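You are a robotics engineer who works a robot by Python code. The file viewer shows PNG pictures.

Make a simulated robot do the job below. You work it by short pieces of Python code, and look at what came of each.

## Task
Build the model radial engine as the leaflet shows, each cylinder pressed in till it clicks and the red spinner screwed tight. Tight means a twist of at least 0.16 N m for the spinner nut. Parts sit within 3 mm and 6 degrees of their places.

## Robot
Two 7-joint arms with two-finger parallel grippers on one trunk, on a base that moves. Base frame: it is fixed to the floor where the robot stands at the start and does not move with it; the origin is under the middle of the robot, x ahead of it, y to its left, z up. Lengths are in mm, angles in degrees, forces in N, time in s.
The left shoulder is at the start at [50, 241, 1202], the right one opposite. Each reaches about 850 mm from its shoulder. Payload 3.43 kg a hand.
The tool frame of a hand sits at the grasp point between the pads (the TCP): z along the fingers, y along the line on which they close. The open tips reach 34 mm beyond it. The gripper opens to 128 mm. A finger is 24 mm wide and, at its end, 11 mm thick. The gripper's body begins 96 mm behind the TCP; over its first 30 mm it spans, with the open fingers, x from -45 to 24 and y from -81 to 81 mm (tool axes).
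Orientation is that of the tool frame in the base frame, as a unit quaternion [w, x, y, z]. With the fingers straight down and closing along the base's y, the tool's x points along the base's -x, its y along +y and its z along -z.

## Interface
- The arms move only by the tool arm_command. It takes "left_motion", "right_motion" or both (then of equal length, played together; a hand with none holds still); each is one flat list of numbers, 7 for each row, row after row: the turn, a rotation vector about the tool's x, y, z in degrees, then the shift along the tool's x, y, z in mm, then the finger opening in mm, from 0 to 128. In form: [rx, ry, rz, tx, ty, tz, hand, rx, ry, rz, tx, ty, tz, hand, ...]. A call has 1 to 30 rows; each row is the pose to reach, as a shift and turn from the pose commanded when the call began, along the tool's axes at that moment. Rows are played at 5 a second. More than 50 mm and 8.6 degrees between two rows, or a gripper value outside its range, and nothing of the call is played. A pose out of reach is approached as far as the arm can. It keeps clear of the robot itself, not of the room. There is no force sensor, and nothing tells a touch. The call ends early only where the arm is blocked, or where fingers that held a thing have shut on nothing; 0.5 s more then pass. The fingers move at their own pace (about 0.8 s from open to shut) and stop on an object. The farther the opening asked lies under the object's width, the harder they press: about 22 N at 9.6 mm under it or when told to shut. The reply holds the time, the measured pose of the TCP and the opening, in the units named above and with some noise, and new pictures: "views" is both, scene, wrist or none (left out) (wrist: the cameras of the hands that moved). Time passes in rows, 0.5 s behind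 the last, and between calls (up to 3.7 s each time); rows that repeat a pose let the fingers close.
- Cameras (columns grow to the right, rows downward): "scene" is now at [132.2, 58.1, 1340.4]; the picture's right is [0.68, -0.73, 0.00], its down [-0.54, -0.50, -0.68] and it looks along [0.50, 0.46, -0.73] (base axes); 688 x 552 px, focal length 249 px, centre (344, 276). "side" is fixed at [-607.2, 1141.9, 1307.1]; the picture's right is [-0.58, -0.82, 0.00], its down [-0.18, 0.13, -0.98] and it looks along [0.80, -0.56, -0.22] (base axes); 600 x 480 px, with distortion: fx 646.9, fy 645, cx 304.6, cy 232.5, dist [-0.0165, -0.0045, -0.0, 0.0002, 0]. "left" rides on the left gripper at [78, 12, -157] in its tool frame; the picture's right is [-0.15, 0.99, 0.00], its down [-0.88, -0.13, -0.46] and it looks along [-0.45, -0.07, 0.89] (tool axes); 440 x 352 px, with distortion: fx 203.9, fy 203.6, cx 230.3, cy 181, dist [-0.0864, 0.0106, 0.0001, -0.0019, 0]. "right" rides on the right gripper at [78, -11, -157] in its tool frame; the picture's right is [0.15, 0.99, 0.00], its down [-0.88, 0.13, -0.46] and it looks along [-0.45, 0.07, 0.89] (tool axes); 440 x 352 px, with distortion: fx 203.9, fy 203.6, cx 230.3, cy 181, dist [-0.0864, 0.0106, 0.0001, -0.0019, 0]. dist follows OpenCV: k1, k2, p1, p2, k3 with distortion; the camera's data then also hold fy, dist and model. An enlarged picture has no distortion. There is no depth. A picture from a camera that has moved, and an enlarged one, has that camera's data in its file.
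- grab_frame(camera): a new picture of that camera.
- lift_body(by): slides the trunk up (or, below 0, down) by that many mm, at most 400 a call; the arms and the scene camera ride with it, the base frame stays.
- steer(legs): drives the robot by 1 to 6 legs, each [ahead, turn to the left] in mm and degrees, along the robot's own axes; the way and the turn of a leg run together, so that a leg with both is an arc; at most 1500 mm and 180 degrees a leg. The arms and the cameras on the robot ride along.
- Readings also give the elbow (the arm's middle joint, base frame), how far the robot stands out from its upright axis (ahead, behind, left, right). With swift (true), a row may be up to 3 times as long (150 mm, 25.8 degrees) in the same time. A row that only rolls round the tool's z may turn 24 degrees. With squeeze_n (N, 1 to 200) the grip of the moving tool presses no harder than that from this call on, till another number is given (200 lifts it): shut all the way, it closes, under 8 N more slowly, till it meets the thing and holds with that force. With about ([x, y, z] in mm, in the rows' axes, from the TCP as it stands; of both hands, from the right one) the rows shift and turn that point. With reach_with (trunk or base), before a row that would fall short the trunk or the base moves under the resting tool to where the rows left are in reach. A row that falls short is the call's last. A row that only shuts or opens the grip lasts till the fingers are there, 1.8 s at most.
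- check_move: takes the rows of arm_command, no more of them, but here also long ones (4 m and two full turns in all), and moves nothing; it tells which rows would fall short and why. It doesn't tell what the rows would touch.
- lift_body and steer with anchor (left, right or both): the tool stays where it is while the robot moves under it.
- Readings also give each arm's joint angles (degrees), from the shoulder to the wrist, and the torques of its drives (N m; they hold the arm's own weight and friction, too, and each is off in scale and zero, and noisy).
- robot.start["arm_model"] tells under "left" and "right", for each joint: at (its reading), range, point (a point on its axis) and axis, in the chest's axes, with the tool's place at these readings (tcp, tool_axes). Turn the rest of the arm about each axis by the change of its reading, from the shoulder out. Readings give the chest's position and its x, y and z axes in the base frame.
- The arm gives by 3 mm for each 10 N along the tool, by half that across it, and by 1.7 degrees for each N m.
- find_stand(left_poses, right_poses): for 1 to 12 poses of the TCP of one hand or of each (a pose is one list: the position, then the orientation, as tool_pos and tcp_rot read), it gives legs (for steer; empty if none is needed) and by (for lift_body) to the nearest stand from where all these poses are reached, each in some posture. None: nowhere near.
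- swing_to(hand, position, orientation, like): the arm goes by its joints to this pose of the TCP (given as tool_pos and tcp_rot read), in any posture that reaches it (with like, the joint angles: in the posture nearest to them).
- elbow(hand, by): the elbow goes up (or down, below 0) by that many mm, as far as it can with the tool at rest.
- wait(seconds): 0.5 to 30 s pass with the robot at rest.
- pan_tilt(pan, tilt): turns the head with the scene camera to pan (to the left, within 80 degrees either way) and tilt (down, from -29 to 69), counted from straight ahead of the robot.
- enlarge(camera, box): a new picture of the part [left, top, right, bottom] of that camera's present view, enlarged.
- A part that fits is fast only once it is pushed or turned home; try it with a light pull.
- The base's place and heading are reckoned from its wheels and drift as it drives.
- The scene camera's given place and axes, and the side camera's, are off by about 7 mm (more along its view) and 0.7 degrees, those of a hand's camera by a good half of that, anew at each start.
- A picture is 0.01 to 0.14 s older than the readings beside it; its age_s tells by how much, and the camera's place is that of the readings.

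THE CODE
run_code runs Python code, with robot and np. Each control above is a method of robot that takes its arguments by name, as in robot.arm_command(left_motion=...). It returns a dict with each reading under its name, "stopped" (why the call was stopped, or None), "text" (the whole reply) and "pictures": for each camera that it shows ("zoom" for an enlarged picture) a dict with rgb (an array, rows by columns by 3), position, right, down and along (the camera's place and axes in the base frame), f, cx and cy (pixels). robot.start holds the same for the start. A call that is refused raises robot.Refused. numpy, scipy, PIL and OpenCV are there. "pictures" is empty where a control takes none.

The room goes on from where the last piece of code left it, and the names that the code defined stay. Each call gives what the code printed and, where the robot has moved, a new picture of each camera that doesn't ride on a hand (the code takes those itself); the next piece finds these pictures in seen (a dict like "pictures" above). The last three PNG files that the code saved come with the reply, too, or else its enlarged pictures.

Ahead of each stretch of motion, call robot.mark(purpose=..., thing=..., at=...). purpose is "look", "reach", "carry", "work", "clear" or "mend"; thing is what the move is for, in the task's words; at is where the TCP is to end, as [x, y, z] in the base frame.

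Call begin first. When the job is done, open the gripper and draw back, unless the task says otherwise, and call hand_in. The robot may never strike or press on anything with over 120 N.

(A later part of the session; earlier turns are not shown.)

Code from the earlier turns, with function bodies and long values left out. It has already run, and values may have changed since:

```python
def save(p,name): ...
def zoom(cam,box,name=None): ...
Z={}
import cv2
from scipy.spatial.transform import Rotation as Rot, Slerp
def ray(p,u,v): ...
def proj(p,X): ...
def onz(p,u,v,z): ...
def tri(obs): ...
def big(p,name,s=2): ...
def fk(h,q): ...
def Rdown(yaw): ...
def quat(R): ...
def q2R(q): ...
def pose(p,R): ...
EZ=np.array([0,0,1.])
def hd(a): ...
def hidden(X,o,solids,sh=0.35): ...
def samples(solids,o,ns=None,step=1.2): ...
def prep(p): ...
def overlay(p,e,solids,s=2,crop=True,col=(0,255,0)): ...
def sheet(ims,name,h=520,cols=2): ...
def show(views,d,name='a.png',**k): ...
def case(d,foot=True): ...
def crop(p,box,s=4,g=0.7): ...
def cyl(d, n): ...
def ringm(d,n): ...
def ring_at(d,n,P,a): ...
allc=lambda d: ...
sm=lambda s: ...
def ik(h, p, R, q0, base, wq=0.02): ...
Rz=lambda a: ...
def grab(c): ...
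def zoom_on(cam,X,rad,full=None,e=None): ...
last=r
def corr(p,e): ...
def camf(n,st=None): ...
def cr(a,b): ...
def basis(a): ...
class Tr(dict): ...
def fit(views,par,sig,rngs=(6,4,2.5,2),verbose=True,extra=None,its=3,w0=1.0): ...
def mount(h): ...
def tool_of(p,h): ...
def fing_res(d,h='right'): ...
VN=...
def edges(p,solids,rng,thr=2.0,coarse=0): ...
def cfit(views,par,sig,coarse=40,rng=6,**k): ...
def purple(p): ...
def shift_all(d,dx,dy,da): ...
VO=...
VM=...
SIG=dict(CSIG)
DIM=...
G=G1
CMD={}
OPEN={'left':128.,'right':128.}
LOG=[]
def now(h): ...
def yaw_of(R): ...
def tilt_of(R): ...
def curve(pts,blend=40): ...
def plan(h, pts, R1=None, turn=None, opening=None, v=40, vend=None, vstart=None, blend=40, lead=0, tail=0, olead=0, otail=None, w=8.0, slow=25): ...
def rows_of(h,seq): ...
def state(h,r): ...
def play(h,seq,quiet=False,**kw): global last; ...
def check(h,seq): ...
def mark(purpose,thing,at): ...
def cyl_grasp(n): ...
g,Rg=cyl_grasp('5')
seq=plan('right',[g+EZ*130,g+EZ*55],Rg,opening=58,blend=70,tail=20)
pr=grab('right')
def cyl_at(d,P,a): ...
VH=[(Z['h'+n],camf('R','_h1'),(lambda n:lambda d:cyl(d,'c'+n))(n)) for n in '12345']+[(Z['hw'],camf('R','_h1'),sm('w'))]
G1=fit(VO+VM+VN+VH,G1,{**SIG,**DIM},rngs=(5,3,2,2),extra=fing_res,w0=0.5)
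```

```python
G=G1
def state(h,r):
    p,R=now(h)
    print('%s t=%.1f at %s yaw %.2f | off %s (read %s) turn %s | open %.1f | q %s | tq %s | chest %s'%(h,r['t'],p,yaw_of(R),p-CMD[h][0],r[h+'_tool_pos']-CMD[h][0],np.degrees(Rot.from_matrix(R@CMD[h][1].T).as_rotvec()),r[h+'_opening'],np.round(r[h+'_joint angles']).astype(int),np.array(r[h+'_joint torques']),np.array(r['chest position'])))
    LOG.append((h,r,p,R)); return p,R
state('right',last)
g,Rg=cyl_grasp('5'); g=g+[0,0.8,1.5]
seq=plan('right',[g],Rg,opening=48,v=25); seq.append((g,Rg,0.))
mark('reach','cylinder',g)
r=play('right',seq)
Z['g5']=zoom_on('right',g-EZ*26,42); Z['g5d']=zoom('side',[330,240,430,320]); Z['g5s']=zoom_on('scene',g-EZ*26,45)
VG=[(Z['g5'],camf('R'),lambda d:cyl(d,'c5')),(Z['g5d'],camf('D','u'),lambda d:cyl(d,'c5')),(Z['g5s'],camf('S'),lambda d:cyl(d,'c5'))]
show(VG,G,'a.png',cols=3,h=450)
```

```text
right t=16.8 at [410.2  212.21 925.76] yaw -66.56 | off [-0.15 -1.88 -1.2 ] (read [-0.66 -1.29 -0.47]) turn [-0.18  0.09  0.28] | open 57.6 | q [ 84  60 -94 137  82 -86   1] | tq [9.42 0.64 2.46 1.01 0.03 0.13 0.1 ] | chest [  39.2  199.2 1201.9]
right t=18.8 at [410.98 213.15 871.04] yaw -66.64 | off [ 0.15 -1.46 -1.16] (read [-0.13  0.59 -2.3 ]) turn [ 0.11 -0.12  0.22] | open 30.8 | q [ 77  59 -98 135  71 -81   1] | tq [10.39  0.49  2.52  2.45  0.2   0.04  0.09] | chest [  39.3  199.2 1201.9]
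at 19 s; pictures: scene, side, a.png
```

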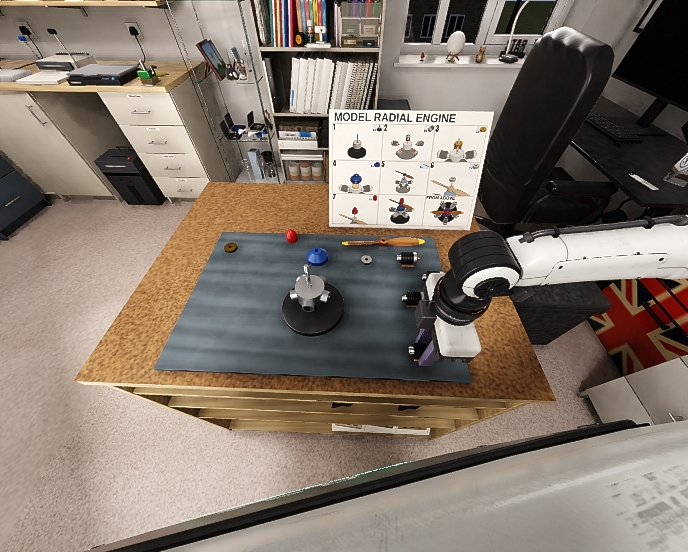

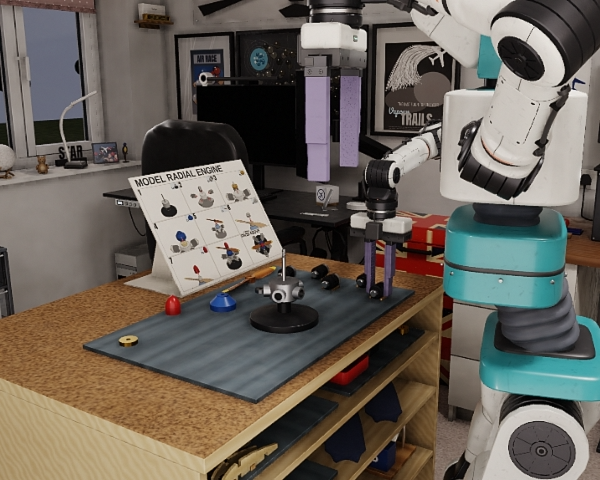

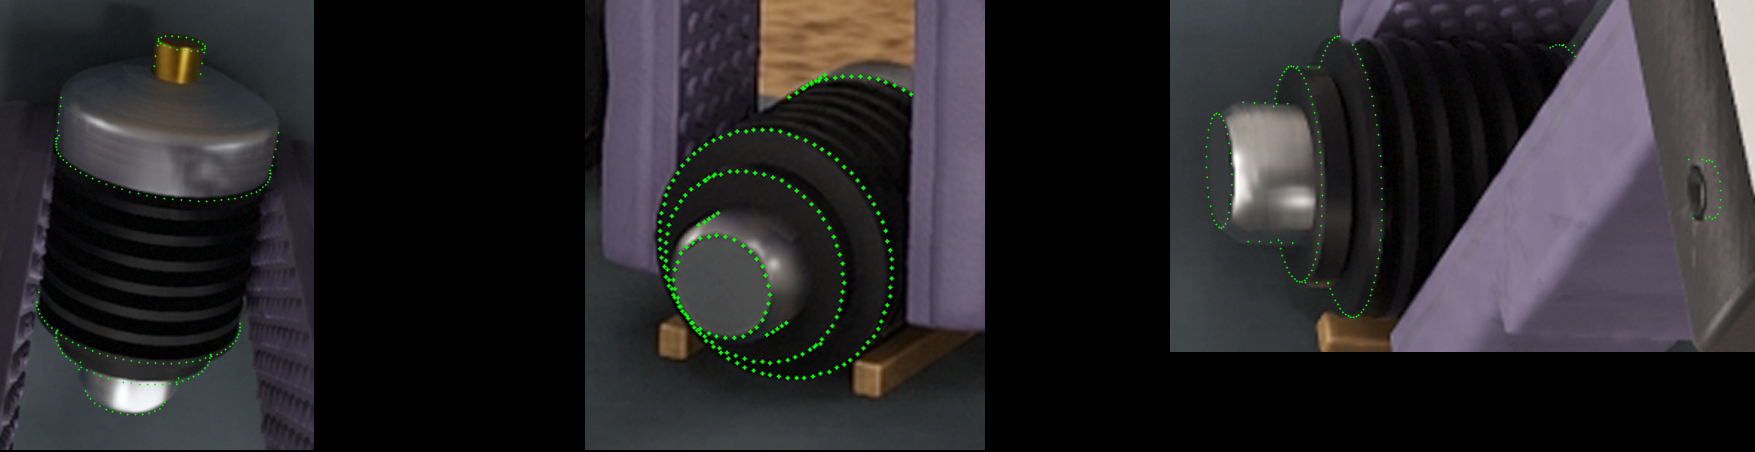

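```python
def Cc(d=None):
    d=d or G; return np.array([d['x'],d['y'],d['z']])
def held_cyl(T,R,n='i'):
    def m(d):
        a=R@np.array([1,np.radians(d[n+'a']),np.radians(d[n+'p'])]); a/=np.linalg.norm(a)
        return cyl_at(d,T+R@np.array([d[n+'x'],d[n+'y'],d[n+'z']]),a)
    return m
T,R=now('right'); ih=R.T@(np.array([G['c5x'],G['c5y'],G['zm']+15.5])-T); print(ih)
G.update(i5x=ih[0],i5y=ih[1],i5z=ih[2],i5a=0,i5p=0); G['kl2']=14.2
VG5=[(v[0],v[1],held_cyl(T,R,'i5')) for v in VG]
OFF=np.array([0,-1.5,-1.2])
def sock_pose(a,gap,n):
    R=Rdown(a); return Cc()-EZ*20+hd(a)*(41+gap)-R@np.array([G[n+'x'],G[n+'y'],G[n+'z']]),R
a=G['yaw']-72; p1,R1=sock_pose(a,7,'i5'); p1=p1-OFF
p0=CMD['right'][0]
seq=plan('right',[[p0[0],p0[1],p1[2]+12],p1+hd(a)*22,p1],R1,turn=-90,blend=[35,25],lead=25,tail=15,vstart=6)
mark('carry','cylinder',p1-hd(a)*16)
r=play('right',seq)
def look_sock(a,n,rad=62):
    X=Cc()-EZ*20+hd(a)*45; T,R=now('right'); hm=held_cyl(T,R,n); m=lambda d:case(d,False)+hm(d)
    return [(zoom_on('right',X,rad-10),camf('R'),m),(zoom_on('side',X,rad+10),camf('D','u'),m),(zoom_on('scene',X,rad+10),camf('S'),m)]
VP5=look_sock(a,'i5'); show(VP5,G,'a.png',cols=3,h=520)
```

```text
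[-31.64  -0.17  26.87]
STOPPED stopped in row 5 (right hand): the held thing left the tool; the commanded pose is now the measured one
right t=20.1 at [400.24 241.07 929.47] yaw -85.09 | off [  62.55 -195.36    8.26] (read [  61.81 -194.23    8.29]) turn [-0.16 -0.11 71.77] | open 0.1 | q [ 84  52 -92 135  83 -88  24] | tq [10.53  0.37  2.46  1.23 -0.01  0.16  0.07] | chest [  39.3  198.9 1202.1]
Traceback (most recent call last):
  File "code27", line 19, in <module>
    r=play('right',seq)
  File "code23", line 48, in play
    print('STOPPED',r['stopped']); state(h,r); CMD[h]=now(h); raise RuntimeError('stopped')
                                                              ^^^^^^^^^^^^^^^^^^^^^^^^^^^^^
RuntimeError: stopped
at 20 s; pictures: scene, side
```

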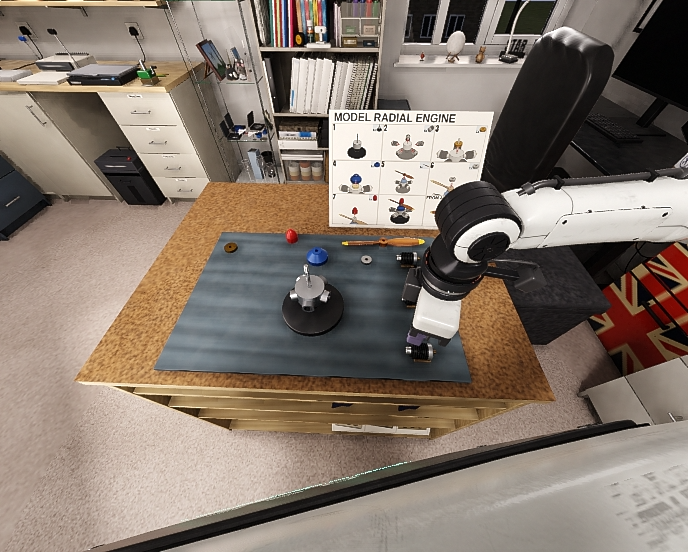

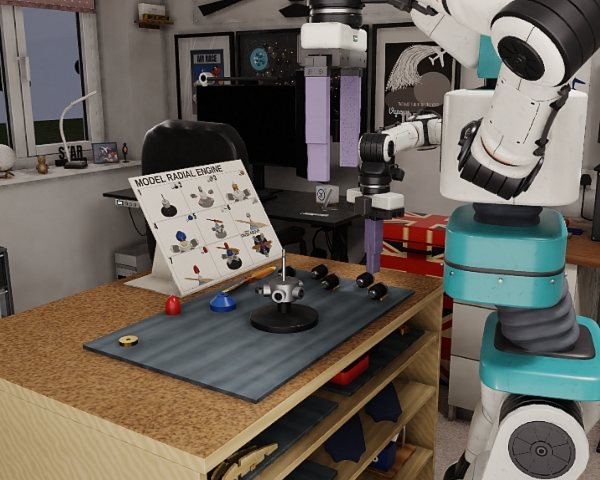

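```python
X=np.array([G['c5x'],G['c5y'],G['c5z']])+hd(-67)*30
A=[(zoom_on('right',X,48),camf('R'),lambda d:cyl(d,'c5')),(zoom('side',[330,240,430,320]),camf('D','u'),lambda d:cyl(d,'c5')),(zoom_on('scene',X,50),camf('S'),lambda d:cyl(d,'c5'))]
show(A,G,'a.png',cols=3,h=450)
sheet([crop(Z['g5d'],[120,60,480,420],2,0.6),crop(A[1][0],[120,0,480,420],2,0.6)],'b.png',h=720)
big(zoom('right',[180,130,280,240]),'c.png')
```

```text
at 20 s; pictures: a.png, b.png, c.png
```

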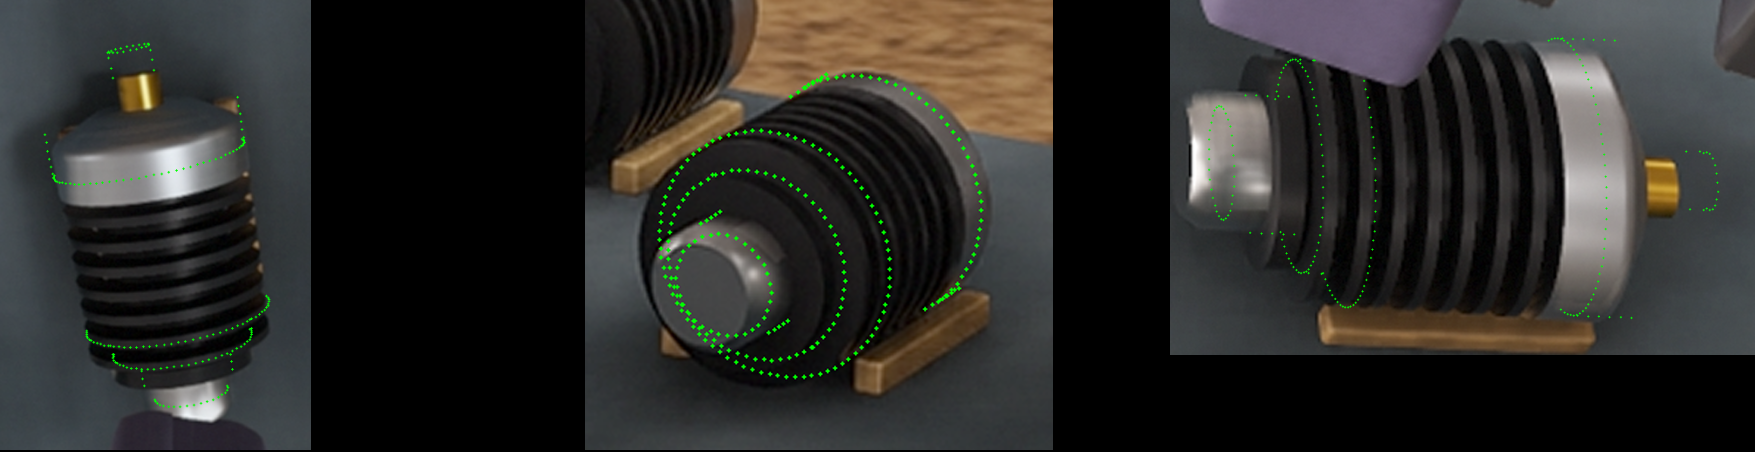

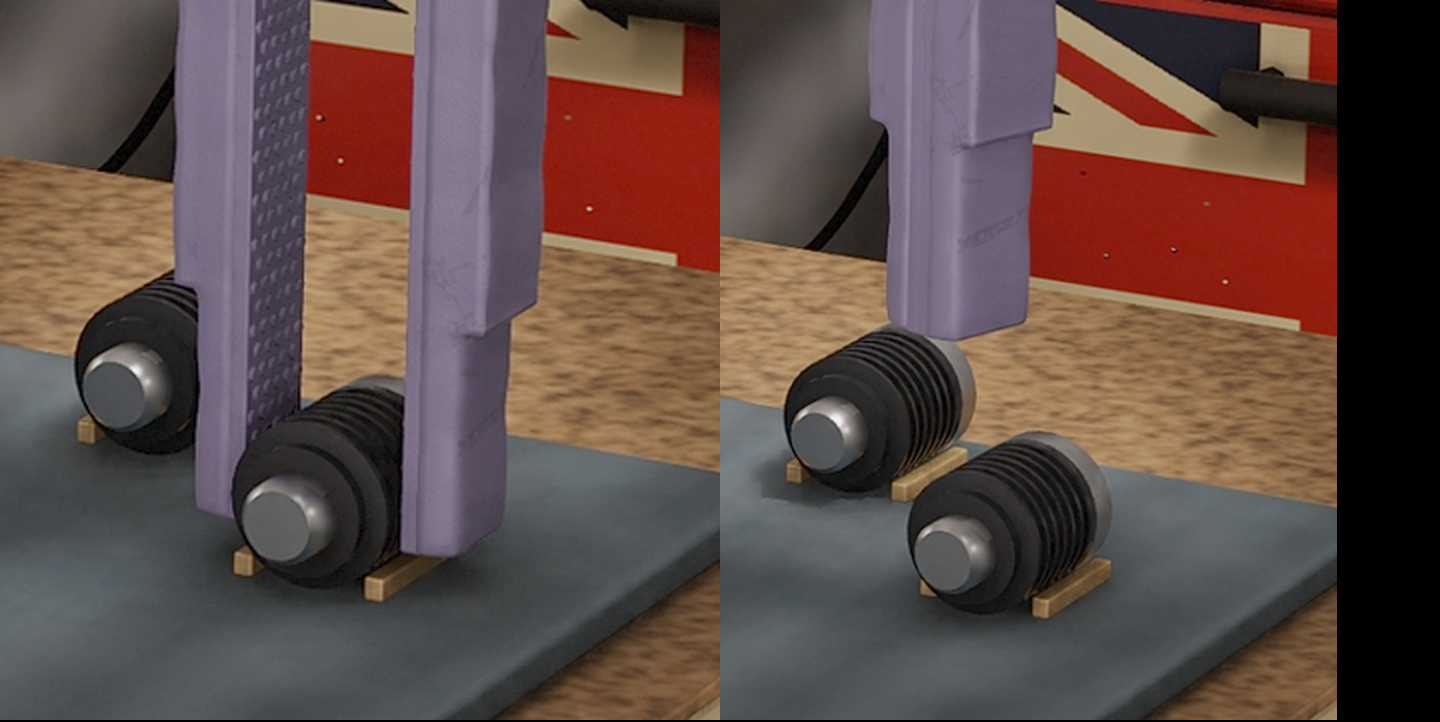

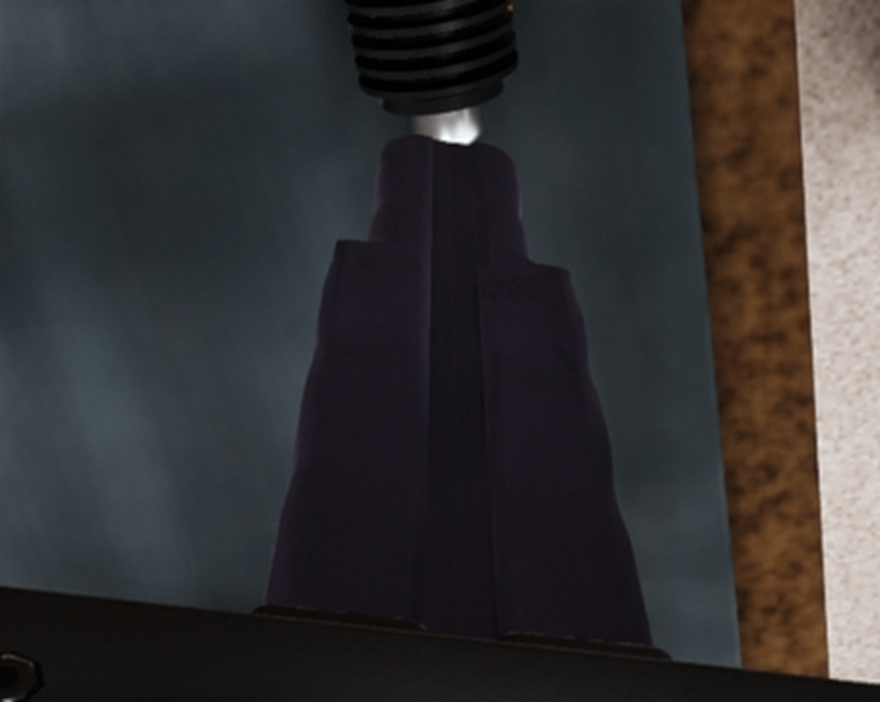

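```python
G.update(c6x=G['c5x']+hd(113)[0]*5,c6y=G['c5y']+hd(113)[1]*5,c6z=G['c5z'],c6a=G['c5a'])
A=[(v[0],v[1],lambda d:cyl(d,'c6')) for v in A]
G=fit(A,G,dict(c6x=3,c6y=3,c6z=1,c6a=4),rngs=(6,4,3,2))
a6=G['c6a']; Rg=Rdown(a6); g=np.array([G['c6x'],G['c6y'],G['zm']+5.3+34])+hd(a6)*32-OFF
p0=CMD['right'][0]; CMD['right']=(p0,CMD['right'][1])
seq=plan('right',[[g[0],g[1],p0[2]-6],g+EZ*12],Rg,blend=15,v=14,tail=25); seq=[(p,R,52.) for p,R,o in seq]
print(g,[np.round(s[0]) for s in seq])
mark('mend','cylinder',g)
r=play('right',seq)
```

```text
median px [(157, 1.0), (237, 0.5), (168, 0.64)]
c6x=397.58(0.06), c6y=246.86(0.03), c6z=843.38(0.05), c6a=-68.47(0.09)
[409.33 218.59 869.2 ] [array([405., 230., 926.]), array([409., 221., 918.]), array([409., 219., 905.]), array([409., 219., 892.]), array([409., 219., 881.])]
right t=21.5 at [408.64 218.71 880.54] yaw -68.27 | off [-0.69  0.12 -0.66] (read [ 0.47  0.61 -0.3 ]) turn [-0.14  0.01  0.2 ] | open 52.4 | q [ 78  58 -97 134  74 -83   4] | tq [10.61  1.04  2.87  2.28  0.07  0.1   0.09] | chest [  39.3  199.2 1202.1]
at 22 s; pictures: scene, side
```

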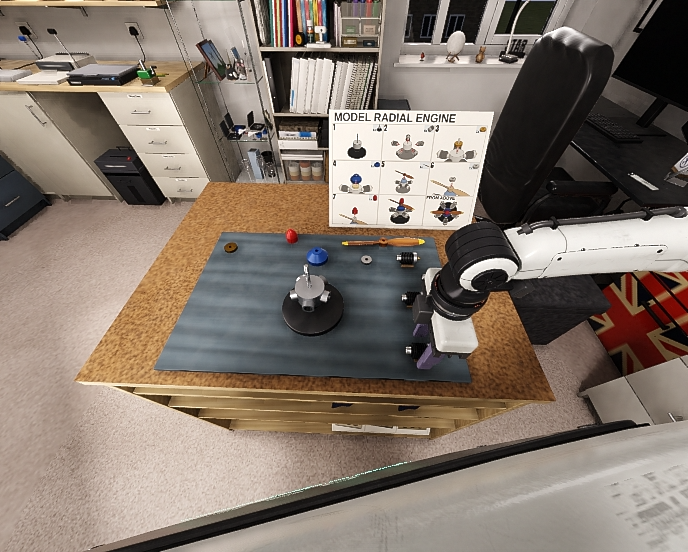

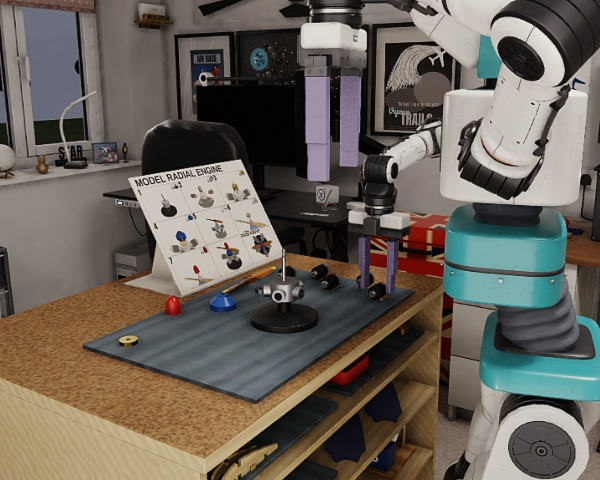

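```python
def draw_fingers(p,e,h,op,s=3,box=None,g=0.65):
    T,R=now(h); q=corr(p,e); im=cv2.resize((255*(p['rgb']/255.)**g).astype(np.uint8),None,fx=s,fy=s,interpolation=cv2.INTER_CUBIC); U=[]
    for sg in (1,-1):
        for x in (12,-12):
            for y in (op/2+.4,op/2+11):
                u=(proj(q,T+R@[x,sg*y,34])[0]+.5)*s-.5; U.append(u); cv2.circle(im,tuple(int(round(c)) for c in u),2,(255,255,0),-1)
    U=np.array(U); a=np.maximum(U.min(0)-50*s,0).astype(int); b=(U.max(0)+50*s).astype(int)
    return im[a[1]:b[1],a[0]:b[0]]
X=g-EZ*24
A=[(zoom_on('right',X,42),camf('R'),lambda d:cyl(d,'c6')),(zoom('side',[330,240,430,320]),camf('D','u'),lambda d:cyl(d,'c6')),(zoom_on('scene',X,50),camf('S'),lambda d:cyl(d,'c6'))]
G=fit(A[:2],G,dict(c6x=3,c6y=3,c6z=1,c6a=4,c6p=3),rngs=(6,4,3,2))
sheet([overlay(p,cf(G),mf(G)) for p,cf,mf in A]+[draw_fingers(A[1][0],A[1][1](G),'right',52.3)],'a.png')
T,R=now('right'); print(R.T@(np.array([G['c6x'],G['c6y'],G['c6z']])-T))
```

```text
median px [(128, 0.8), (223, 0.47)]
c6x=397.87(0.08), c6y=246.72(0.05), c6z=843.54(0.07), c6a=-70.04(0.12), c6p=-0.33(0.17)
[-30.09  -0.41  36.93]
at 22 s; pictures: a.png
```

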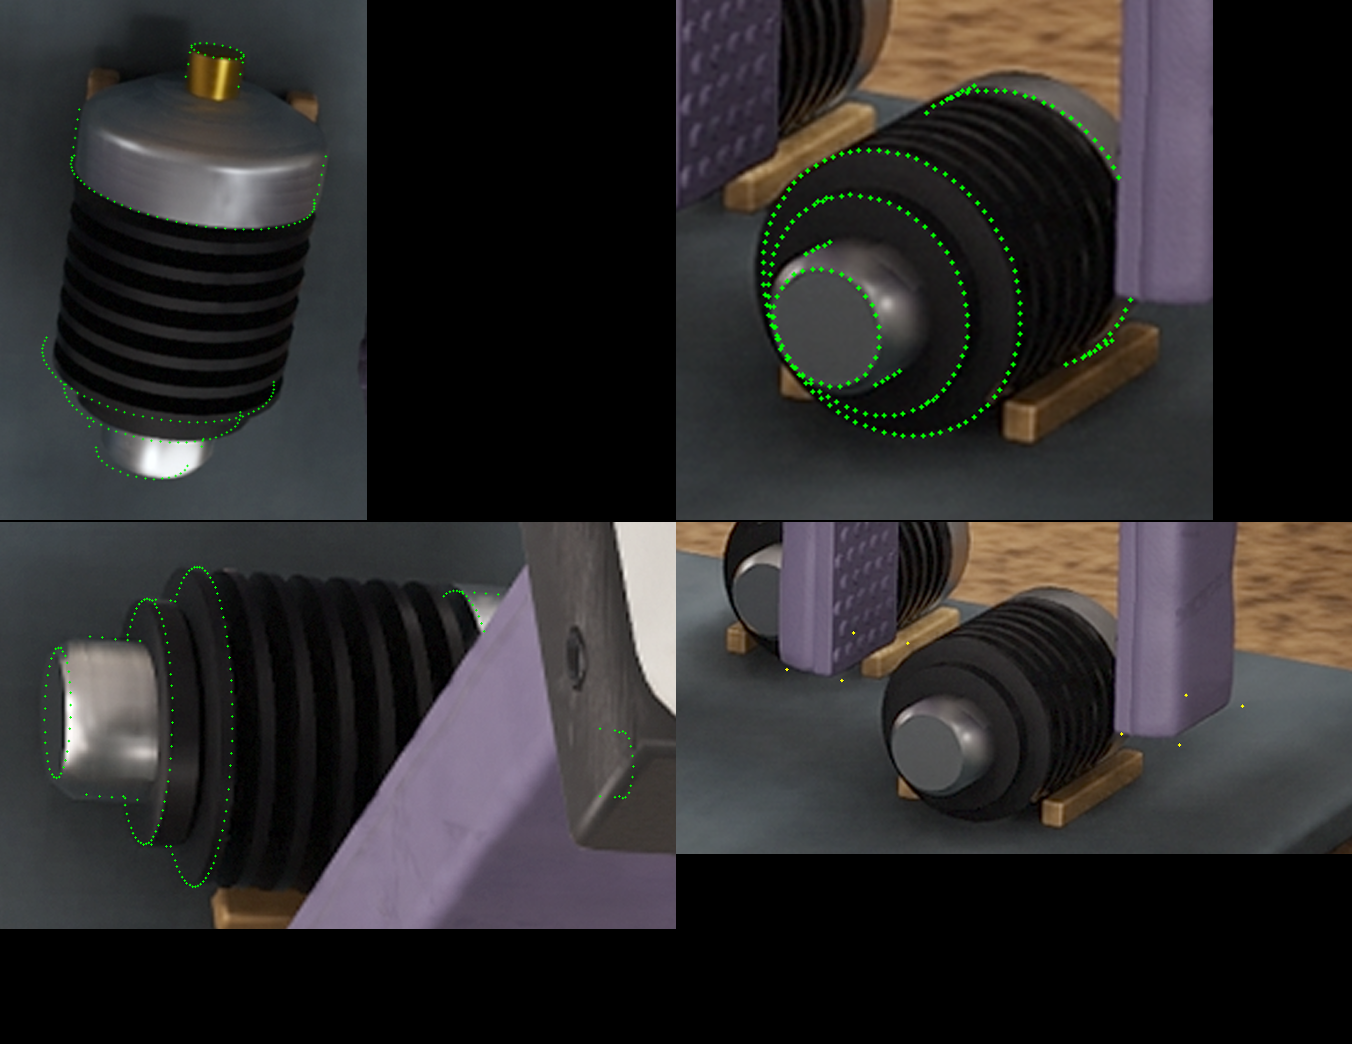

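```python
p0,R0=CMD['right']; Rg=Rdown(-67.4); g=p0+R0@np.array([1.5,0.9,13.5])
mark('mend','cylinder',g)
r=play('right',[((p0+g*2)/3,Rg,52.),(g,Rg,52.),(g,Rg,0.)])
B=[zoom('right',[192,130,265,195]),zoom('side',[330,240,430,320])]
mark('carry','cylinder',g+EZ*15)
r=play('right',[(g+EZ*z,Rg,0.) for z in (4,10,15)])
B+=[zoom('right',[192,130,265,195]),zoom('side',[330,240,430,320])]
sheet([crop(B[0],[0,0,440,351],2,.6),crop(B[1],[170,160,410,400],2,.6),crop(B[2],[0,0,440,351],2,.6),crop(B[3],[170,160,410,400],2,.6)],'a.png')
```

```text
right t=22.9 at [408.4  216.91 869.03] yaw -67.38 | off [-0.64  0.04  1.33] (read [1.16 1.33 1.4 ]) turn [-0.17  0.04  0.02] | open 30.8 | q [ 77  58 -98 134  71 -81   3] | tq [10.56  0.82  2.77  1.75 -0.02  0.04  0.09] | chest [  39.2  199.2 1202.1]
right t=23.9 at [408.85 217.15 883.48] yaw -67.37 | off [-0.2   0.28  0.78] (read [ 0.36  0.83 -0.2 ]) turn [-0.16 -0.05  0.03] | open 30.8 | q [ 78  58 -97 135  74 -83   3] | tq [10.73  0.89  2.98  1.77  0.18 -0.1   0.08] | chest [  39.3  199.2 1202.1]
at 24 s; pictures: scene, side, a.png
```

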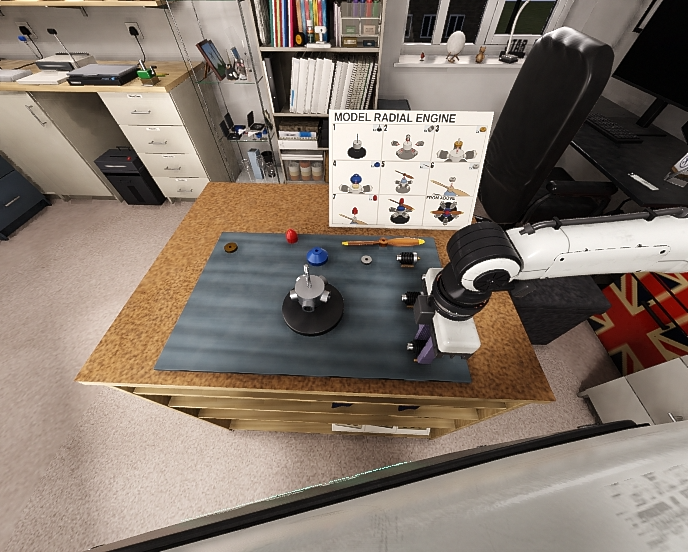

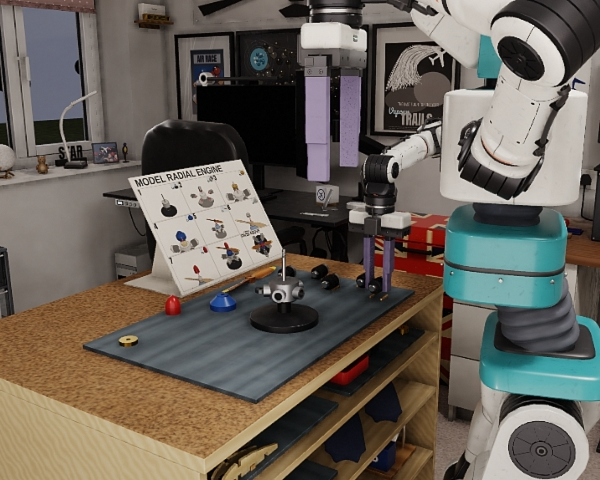

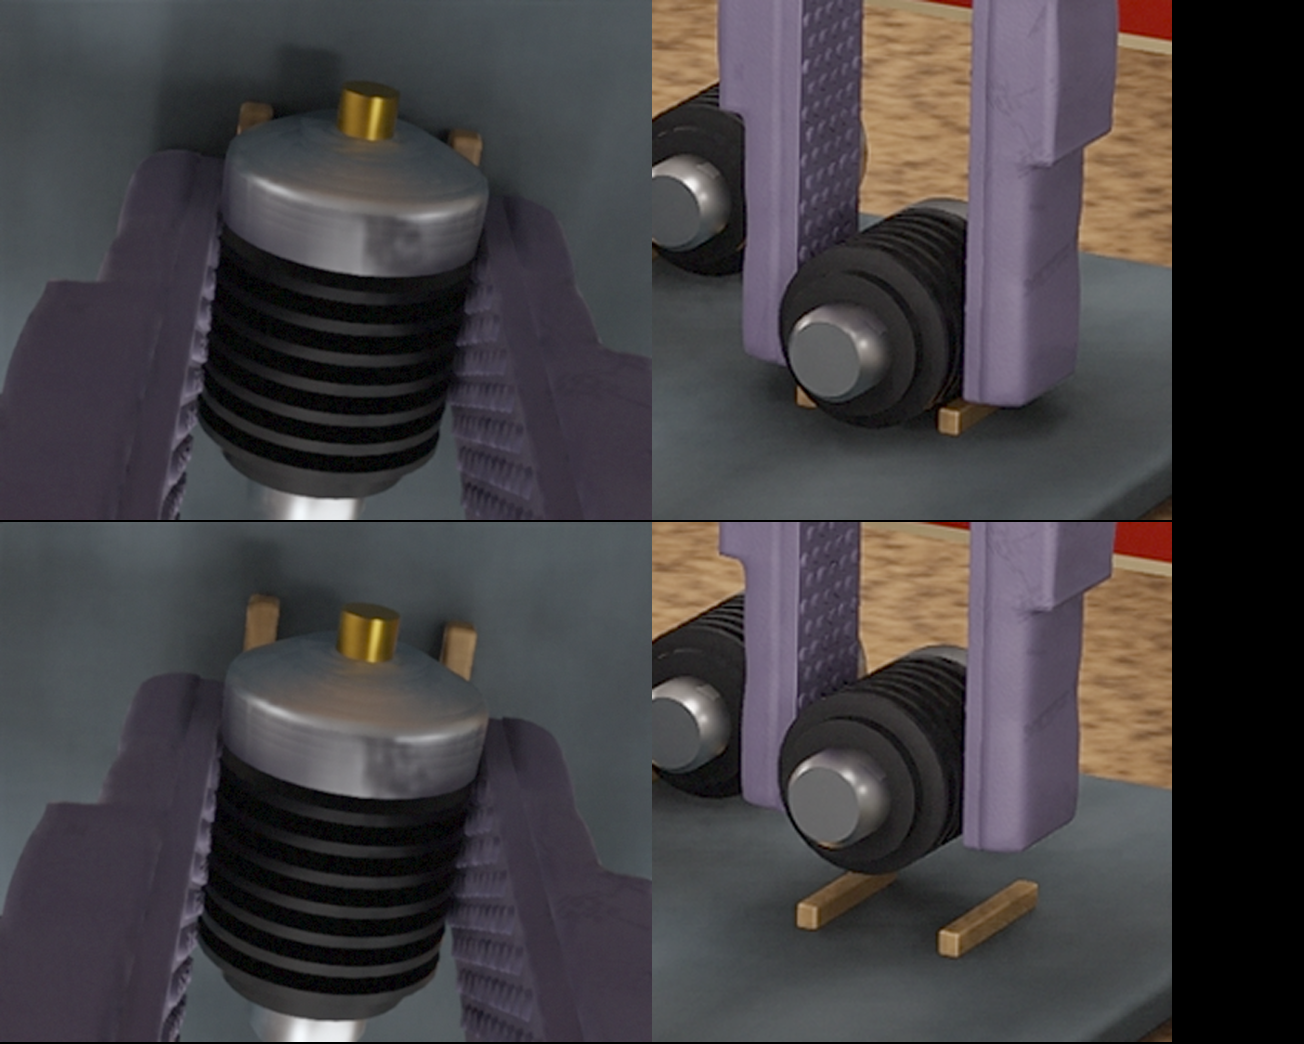

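```python
T,R=now('right'); G.update(i5x=-31.7,i5y=0,i5z=25,i5a=0,i5p=0)
Vh=[(zoom_on('right',T-EZ*25,42),camf('R'),held_cyl(T,R,'i5'))]
G=fit(Vh,G,dict(i5x=3,i5y=1,i5z=0.5,i5a=0.3,i5p=0.3),rngs=(6,4,3,2))
OFF=np.array([-0.3,0.2,0.4])
a=G['yaw']-72; p1,R1=sock_pose(a,7,'i5'); p1=p1-OFF
p0=CMD['right'][0]
seq=plan('right',[[p0[0],p0[1],p1[2]+6],p1+hd(a)*22,p1],R1,turn=-90,blend=[30,25],lead=10,tail=15,vstart=5,v=30)
mark('carry','cylinder',p1-hd(a)*16)
r=play('right',seq)
def look_sock(a,n,rad=62):
    X=Cc()-EZ*20+hd(a)*45; T,R=now('right'); hm=held_cyl(T,R,n); m=lambda d:case(d,False)+hm(d)
    return [(zoom_on('right',X+hd(a)*5,rad),camf('R'),m),(zoom_on('side',X,rad+10),camf('D','u'),m),(zoom_on('scene',X,rad+10),camf('S'),m)]
VP5=look_sock(a,'i5'); show(VP5,G,'a.png',cols=3,h=520)
```

```text
median px [(153, 0.36)]
i5x=-32.04(0.14), i5y=-0.29(0.08), i5z=24.88(0.22), i5a=0.21(0.12), i5p=0.53(0.17)
right t=27.1 at [336.45 433.78 917.  ] yaw -156.66 | off [-1.12 -0.9  -0.62] (read [-3.17 -1.58 -0.42]) turn [ 0.09 -0.03  0.2 ] | open 30.8 | q [ 80  13 -88 102  80 -92 103] | tq [16.04 -1.2   3.81  1.68  0.03 -0.04  0.12] | chest [  39.3  199.2 1202.2]
at 27 s; pictures: scene, side
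```

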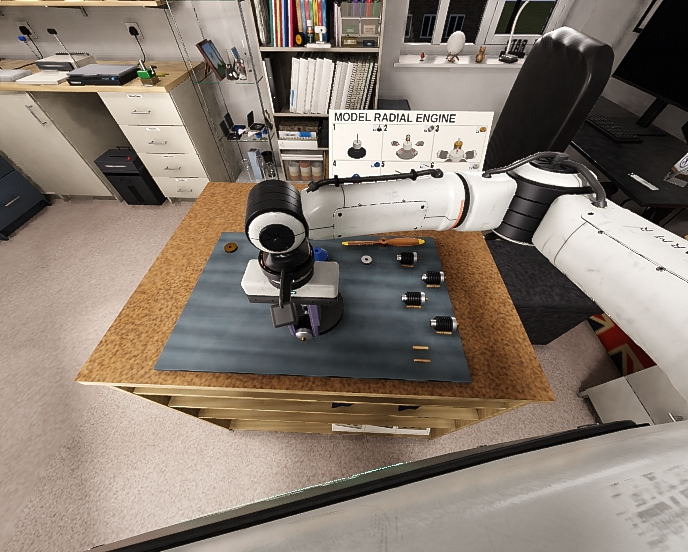

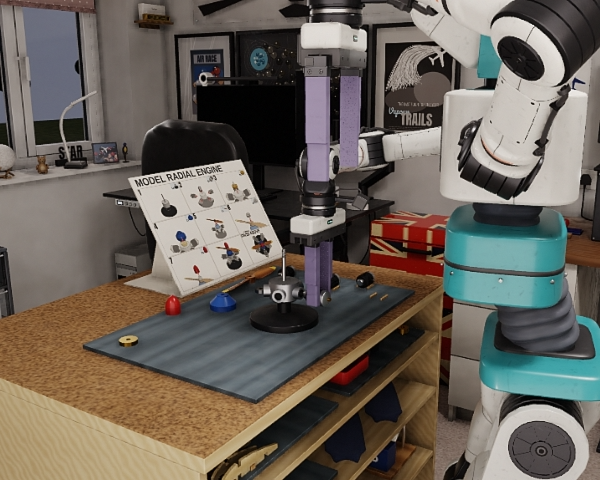

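View /workdir/runs/start0/a.png

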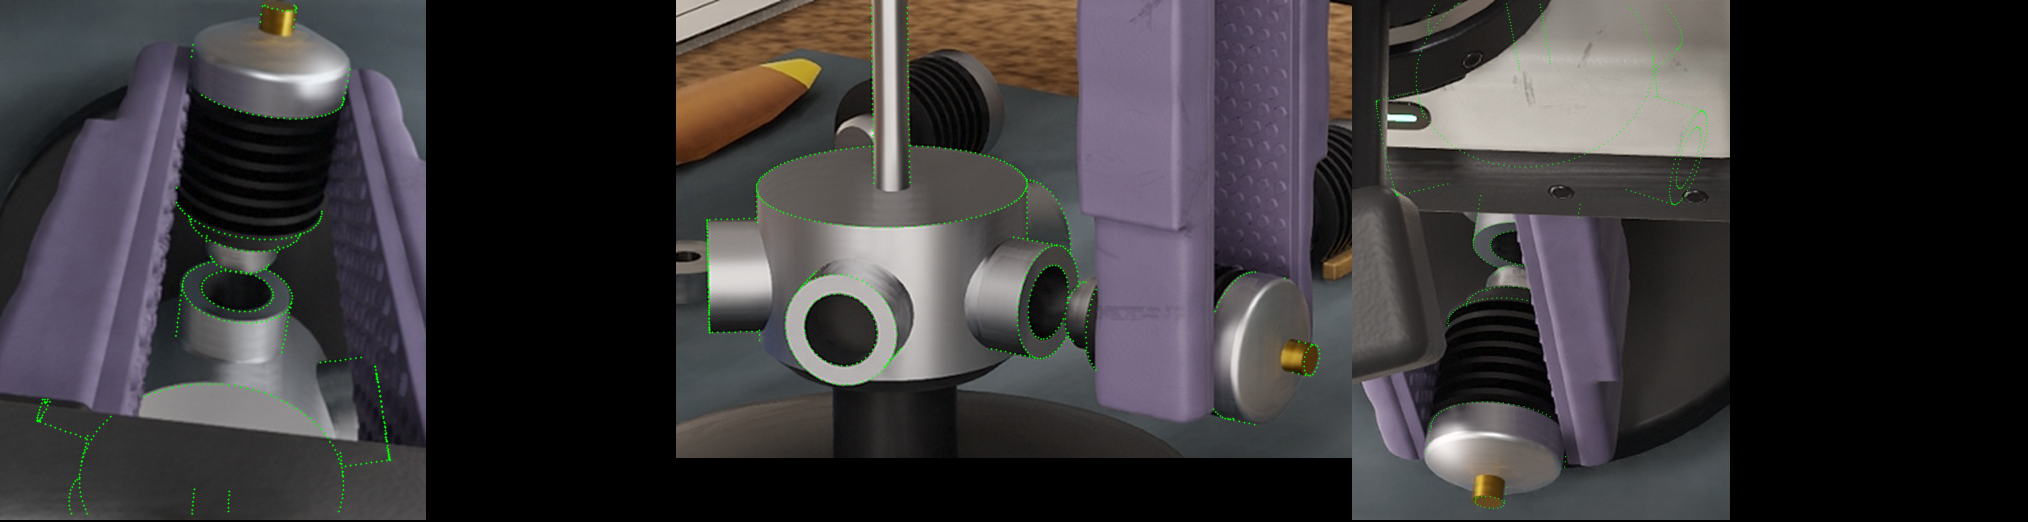

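```python
def hand_boxes(h,own):
    T,R=now(h); op=last[h+'_opening']/2; B=[]
    for s in (1,-1):
        for z0,z1,t in ((-4,34.5,11.5),(-96,-3,18)):
            y=sorted((s*(op+.1),s*(op+t))); B.append((T,R,np.array([-12.7,y[0],z0]),np.array([12.7,y[1],z1])))
    B.append((T,R,np.array([-46,-82,-150]),np.array([25,82,-95])))
    if not own:
        s=1 if h=='left' else -1
        B+=[(T,R,np.array([-48,-48,-290]),np.array([48,48,-150])),(T,R,np.array([24,s*11-26,-205]),np.array([110,s*11+26,-145]))]
    return B
def box_hidden(X,o,B):
    h=np.zeros(len(X),bool)
    for T,R,lo,hi in B:
        x=(X-T)@R; d=(o-T)@R-x; d=np.where(abs(d)<1e-9,1e-9,d); t1=(lo-x)/d; t2=(hi-x)/d
        a=np.minimum(t1,t2).max(1); b=np.maximum(t1,t2).min(1); h|=(a<b)&(b>0)&(a<1)
    return h
_hidden0=hidden; _edges0=edges; CURB=[]
def hidden(X,o,solids,sh=0.35): return _hidden0(X,o,solids,sh)|box_hidden(X,o,CURB)
def edges(p,solids,rng,**k):
    global CURB
    CURB=p.get('_b',[]); return _edges0(p,solids,rng,**k)
edges.coarse=0; edges.log=[]
def shot(cam,X,rad,hands=('right',)):
    p=zoom_on(cam,X,rad); p['_b']=sum([hand_boxes(h,h==cam) for h in hands],[]); return p
NP=[0]
def nm(): NP[0]+=1; return 'p%03d.png'%NP[0]
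def dv(d,s): return np.array([d.get(s+c,0.) for c in 'xyz'])
def held_cyl(T,R,n='i',s='_none'):
    def m(d):
        a=R@np.array([1,np.radians(d[n+'a']),np.radians(d[n+'p'])]); a/=np.linalg.norm(a)
        return cyl_at(d,T+dv(d,s)+R@dv(d,n),a)
    return m
FITTED=[]
def engine(d,foot=False): return case(d,foot)+sum([cyl_at(d,Cc(d)-EZ*20+hd(d['yaw']+72*k)*32,hd(d['yaw']+72*k)) for k in FITTED],[])
def camx(n,st,t):
    f=camf(n,st)
    def g(d):
        e=list(f(d)); e[0]+=d.get(t+'0',0.); e[1]+=d.get(t+'1',0.); return e
    return g
def look_sock(k,n,rad=62,scene=True,pic=True):
    a=G['yaw']+72*k; X=Cc()-EZ*20+hd(a)*45; T,R=now('right'); hm=held_cyl(T,R,n,'t'); m=lambda d:engine(d)+hm(d)
    V=[(shot('right',X+hd(a)*8,rad),camf('R','t'),m),(shot('side',X,rad+10),camx('D','u','_d'),m)]
    if scene: V.append((shot('scene',X,rad+10),camx('S',None,'_s'),m))
    sg={'t'+c:(0,1.5) for c in 'xyz'}; sg.update({n+'x':1.,n+'y':.5,n+'z':.7,n+'a':.4,n+'p':.6,'_d0':(0,1.),'_d1':(0,1.),'_s0':(0,.7),'_s1':(0,.7)})
    d=fit(V,G,sg,rngs=(7,4,3,2,2))
    S=hm(d)[0]; rel=S[0]-(Cc(d)-EZ*20+hd(a)*41); out=np.array([rel@hd(a),rel@hd(a+90),rel[2]])
    print('spigot tip from the bore mouth: out %.2f side %.2f up %.2f | yaw %.2f pitch %.2f'%(*out,np.degrees(S[1]@hd(a+90)),np.degrees(S[1][2])))
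    if pic: show(V,d,nm(),cols=3,h=480)
    return out,d,V
o,d,V=look_sock(-1,'i5')
```

```text
median px [(283, 0.24), (685, 0.2), (5, 0.08)]
tx=-0.14(0.16), ty=0.47(0.09), tz=0.44(0.27), i5x=-32.11(0.14), i5y=-0.35(0.12), i5z=25.07(0.25), i5a=0.30(0.15), i5p=0.47(0.16)
spigot tip from the bore mouth: out 8.03 side 0.12 up -0.73 | yaw -0.10 pitch -0.54
at 27 s; pictures: p001.png
```

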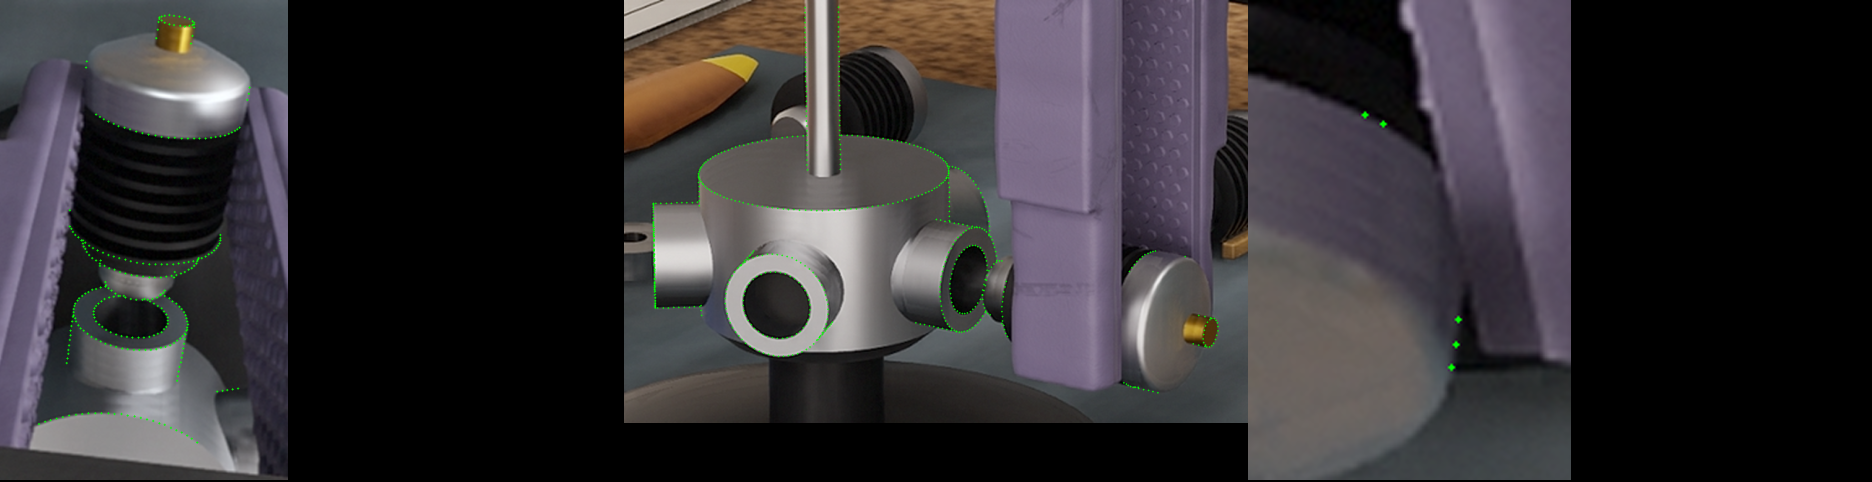

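```python
for c in 'xyzap': G['i5'+c]=d['i5'+c]
def push_rows(k,o,over,steps=(4,8,11.5,14.5)):
    a=G['yaw']+72*k; p0,R0=CMD['right']; b=p0-hd(a+90)*o[1]-EZ*o[2]; tot=o[0]+9+over
    return [(b-hd(a)*s*tot/17,R0,0.) for s in list(steps)+[17]]
def wrench(h,r,r0):
    # force at the tool from the change of the joint torques
    q=np.array(r[h+'_joint angles'],float); Rb=np.array(r['chest axes']).T; J=np.zeros((3,7)); p,Rq,_=fk(h,q)
    for i in range(7):
        q2=q.copy(); q2[i]+=0.01; p2,R2,_=fk(h,q2); J[:,i]=Rb@(p2+R2[:,2]*25-p-Rq[:,2]*25)/np.radians(0.01)/1000
    dt=np.array(r[h+'_joint torques'])-r0[h+'_joint torques']; w=1/np.array([.6,.6,.35,.35,.12,.12,.05])
    return np.linalg.lstsq(J.T*w[:,None],dt*w,rcond=None)[0]
def where_case(hands=('right',),scene=True,pic=False):
    m=lambda d:engine(d,True)
    V=[(shot('side',Cc()-EZ*20,95,hands),camf('D','u'),m)]+([(shot('scene',Cc()-EZ*30,100,hands),camf('S'),m)] if scene else [])
    d=fit(V,G,dict(x=5,y=5,yaw=5),rngs=(8,5,3,2),verbose=False); print('stand moved',Cc(d)-Cc(),round(d['yaw']-G['yaw'],2),fit.med)
    if pic: show(V,d,nm())
    return d
r0=last; seq=push_rows(-1,o,0)
mark('work','cylinder',seq[-1][0])
r=play('right',seq); print('force',wrench('right',r,r0))
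dc=where_case(pic=True)
o,d,V=look_sock(-1,'i5',scene=False)
```

```text
right t=28.5 at [351.27 441.57 918.54] yaw -156.67 | off [-1.91  0.1   0.19] (read [-2.18 -0.07 -0.05]) turn [-0.23  0.26  0.19] | open 30.8 | q [ 80  13 -88  99  81 -92  99] | tq [18.01 -1.27  5.13  0.75 -0.8   1.15  0.13] | chest [  39.4  198.9 1202.2]
force [0.61 5.52 0.39]
stand moved [ 0.03 -0.1   0.  ] -0.04 [(726, 0.21), (148, 0.34)]
median px [(229, 0.31), (514, 0.2)]
tx=0.82(0.18), ty=-0.45(0.11), tz=-0.11(0.34), i5x=-32.24(0.18), i5y=-0.39(0.15), i5z=25.30(0.29), i5a=0.23(0.18), i5p=0.51(0.24)
spigot tip from the bore mouth: out -9.14 side 0.12 up -0.19 | yaw -0.04 pitch -0.18
at 28 s; pictures: scene, side, p002.png, p003.png
```

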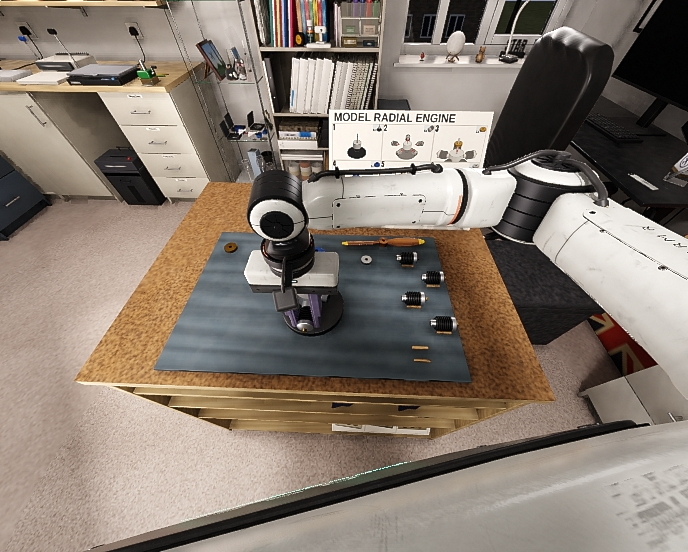

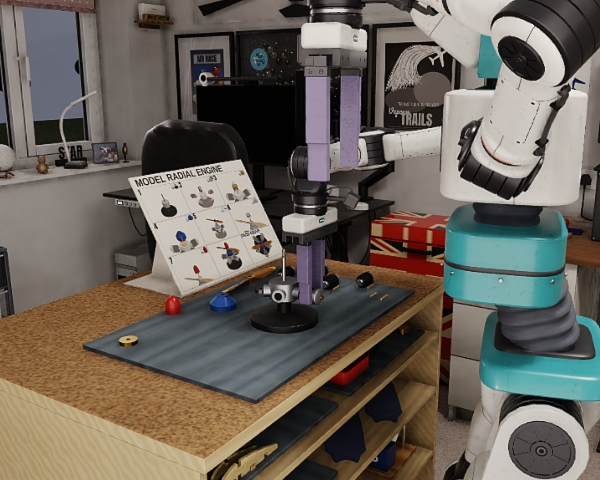

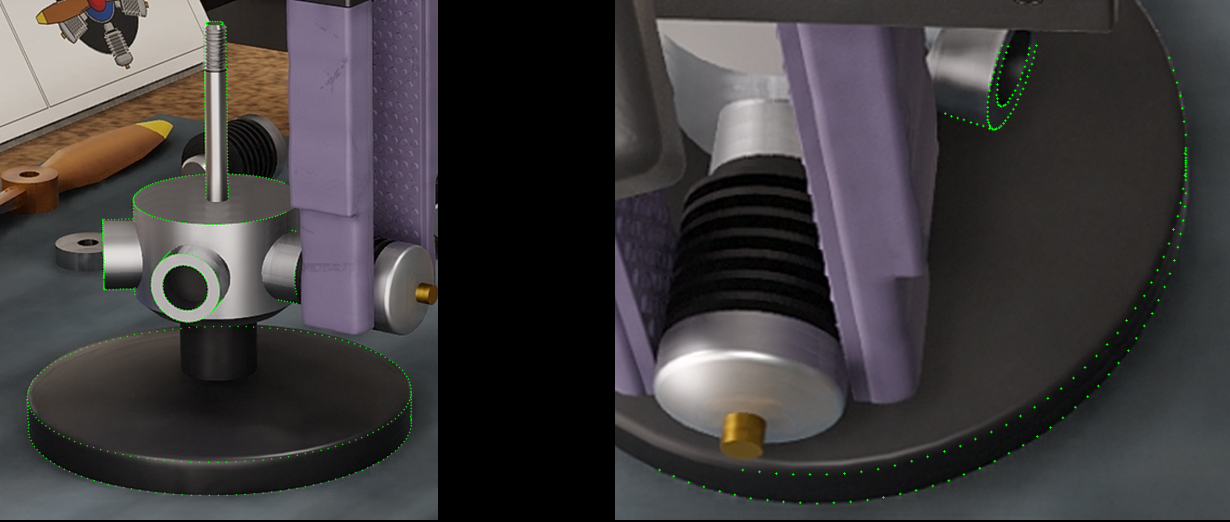

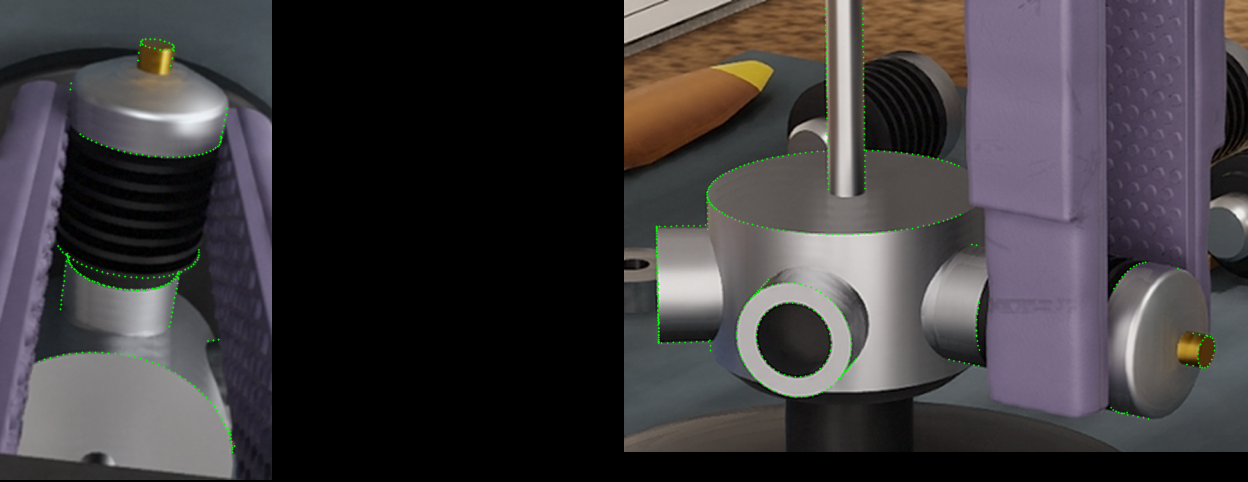

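```python
a=G['yaw']-72; p0,R0=CMD['right']; pp=p0+hd(a)*1.8
mark('work','cylinder',pp)
r=play('right',[(pp,R0,0.)]); F=wrench('right',r,r0); print('force',F,'outward',F@hd(a),'side',F@hd(a+90))
dc=where_case()
o,d,V=look_sock(-1,'i5',scene=False)
```

```text
right t=29.0 at [351.76 440.34 917.73] yaw -156.68 | off [ 0.24 -0.43 -0.62] (read [-0.52  0.63 -0.05]) turn [-0.24  0.08  0.17] | open 30.8 | q [ 80  13 -88  99  80 -92  99] | tq [16.94 -3.57  4.67  2.38  0.2   0.75  0.2 ] | chest [  39.6  199.2 1202.2]
force [-2.39  2.19  1.45] outward 1.3339336218618776 side -2.9547205210617933
stand moved [-0.   -0.04  0.  ] -0.02 [(725, 0.23), (146, 0.4)]
median px [(211, 0.28), (521, 0.19)]
tx=0.25(0.19), ty=0.83(0.11), tz=0.63(0.35), i5x=-32.23(0.18), i5y=-0.36(0.13), i5z=25.33(0.29), i5a=0.16(0.16), i5p=0.36(0.24)
spigot tip from the bore mouth: out -9.14 side 0.06 up -0.20 | yaw 0.02 pitch -0.20
at 29 s; pictures: scene, side, p004.png
```

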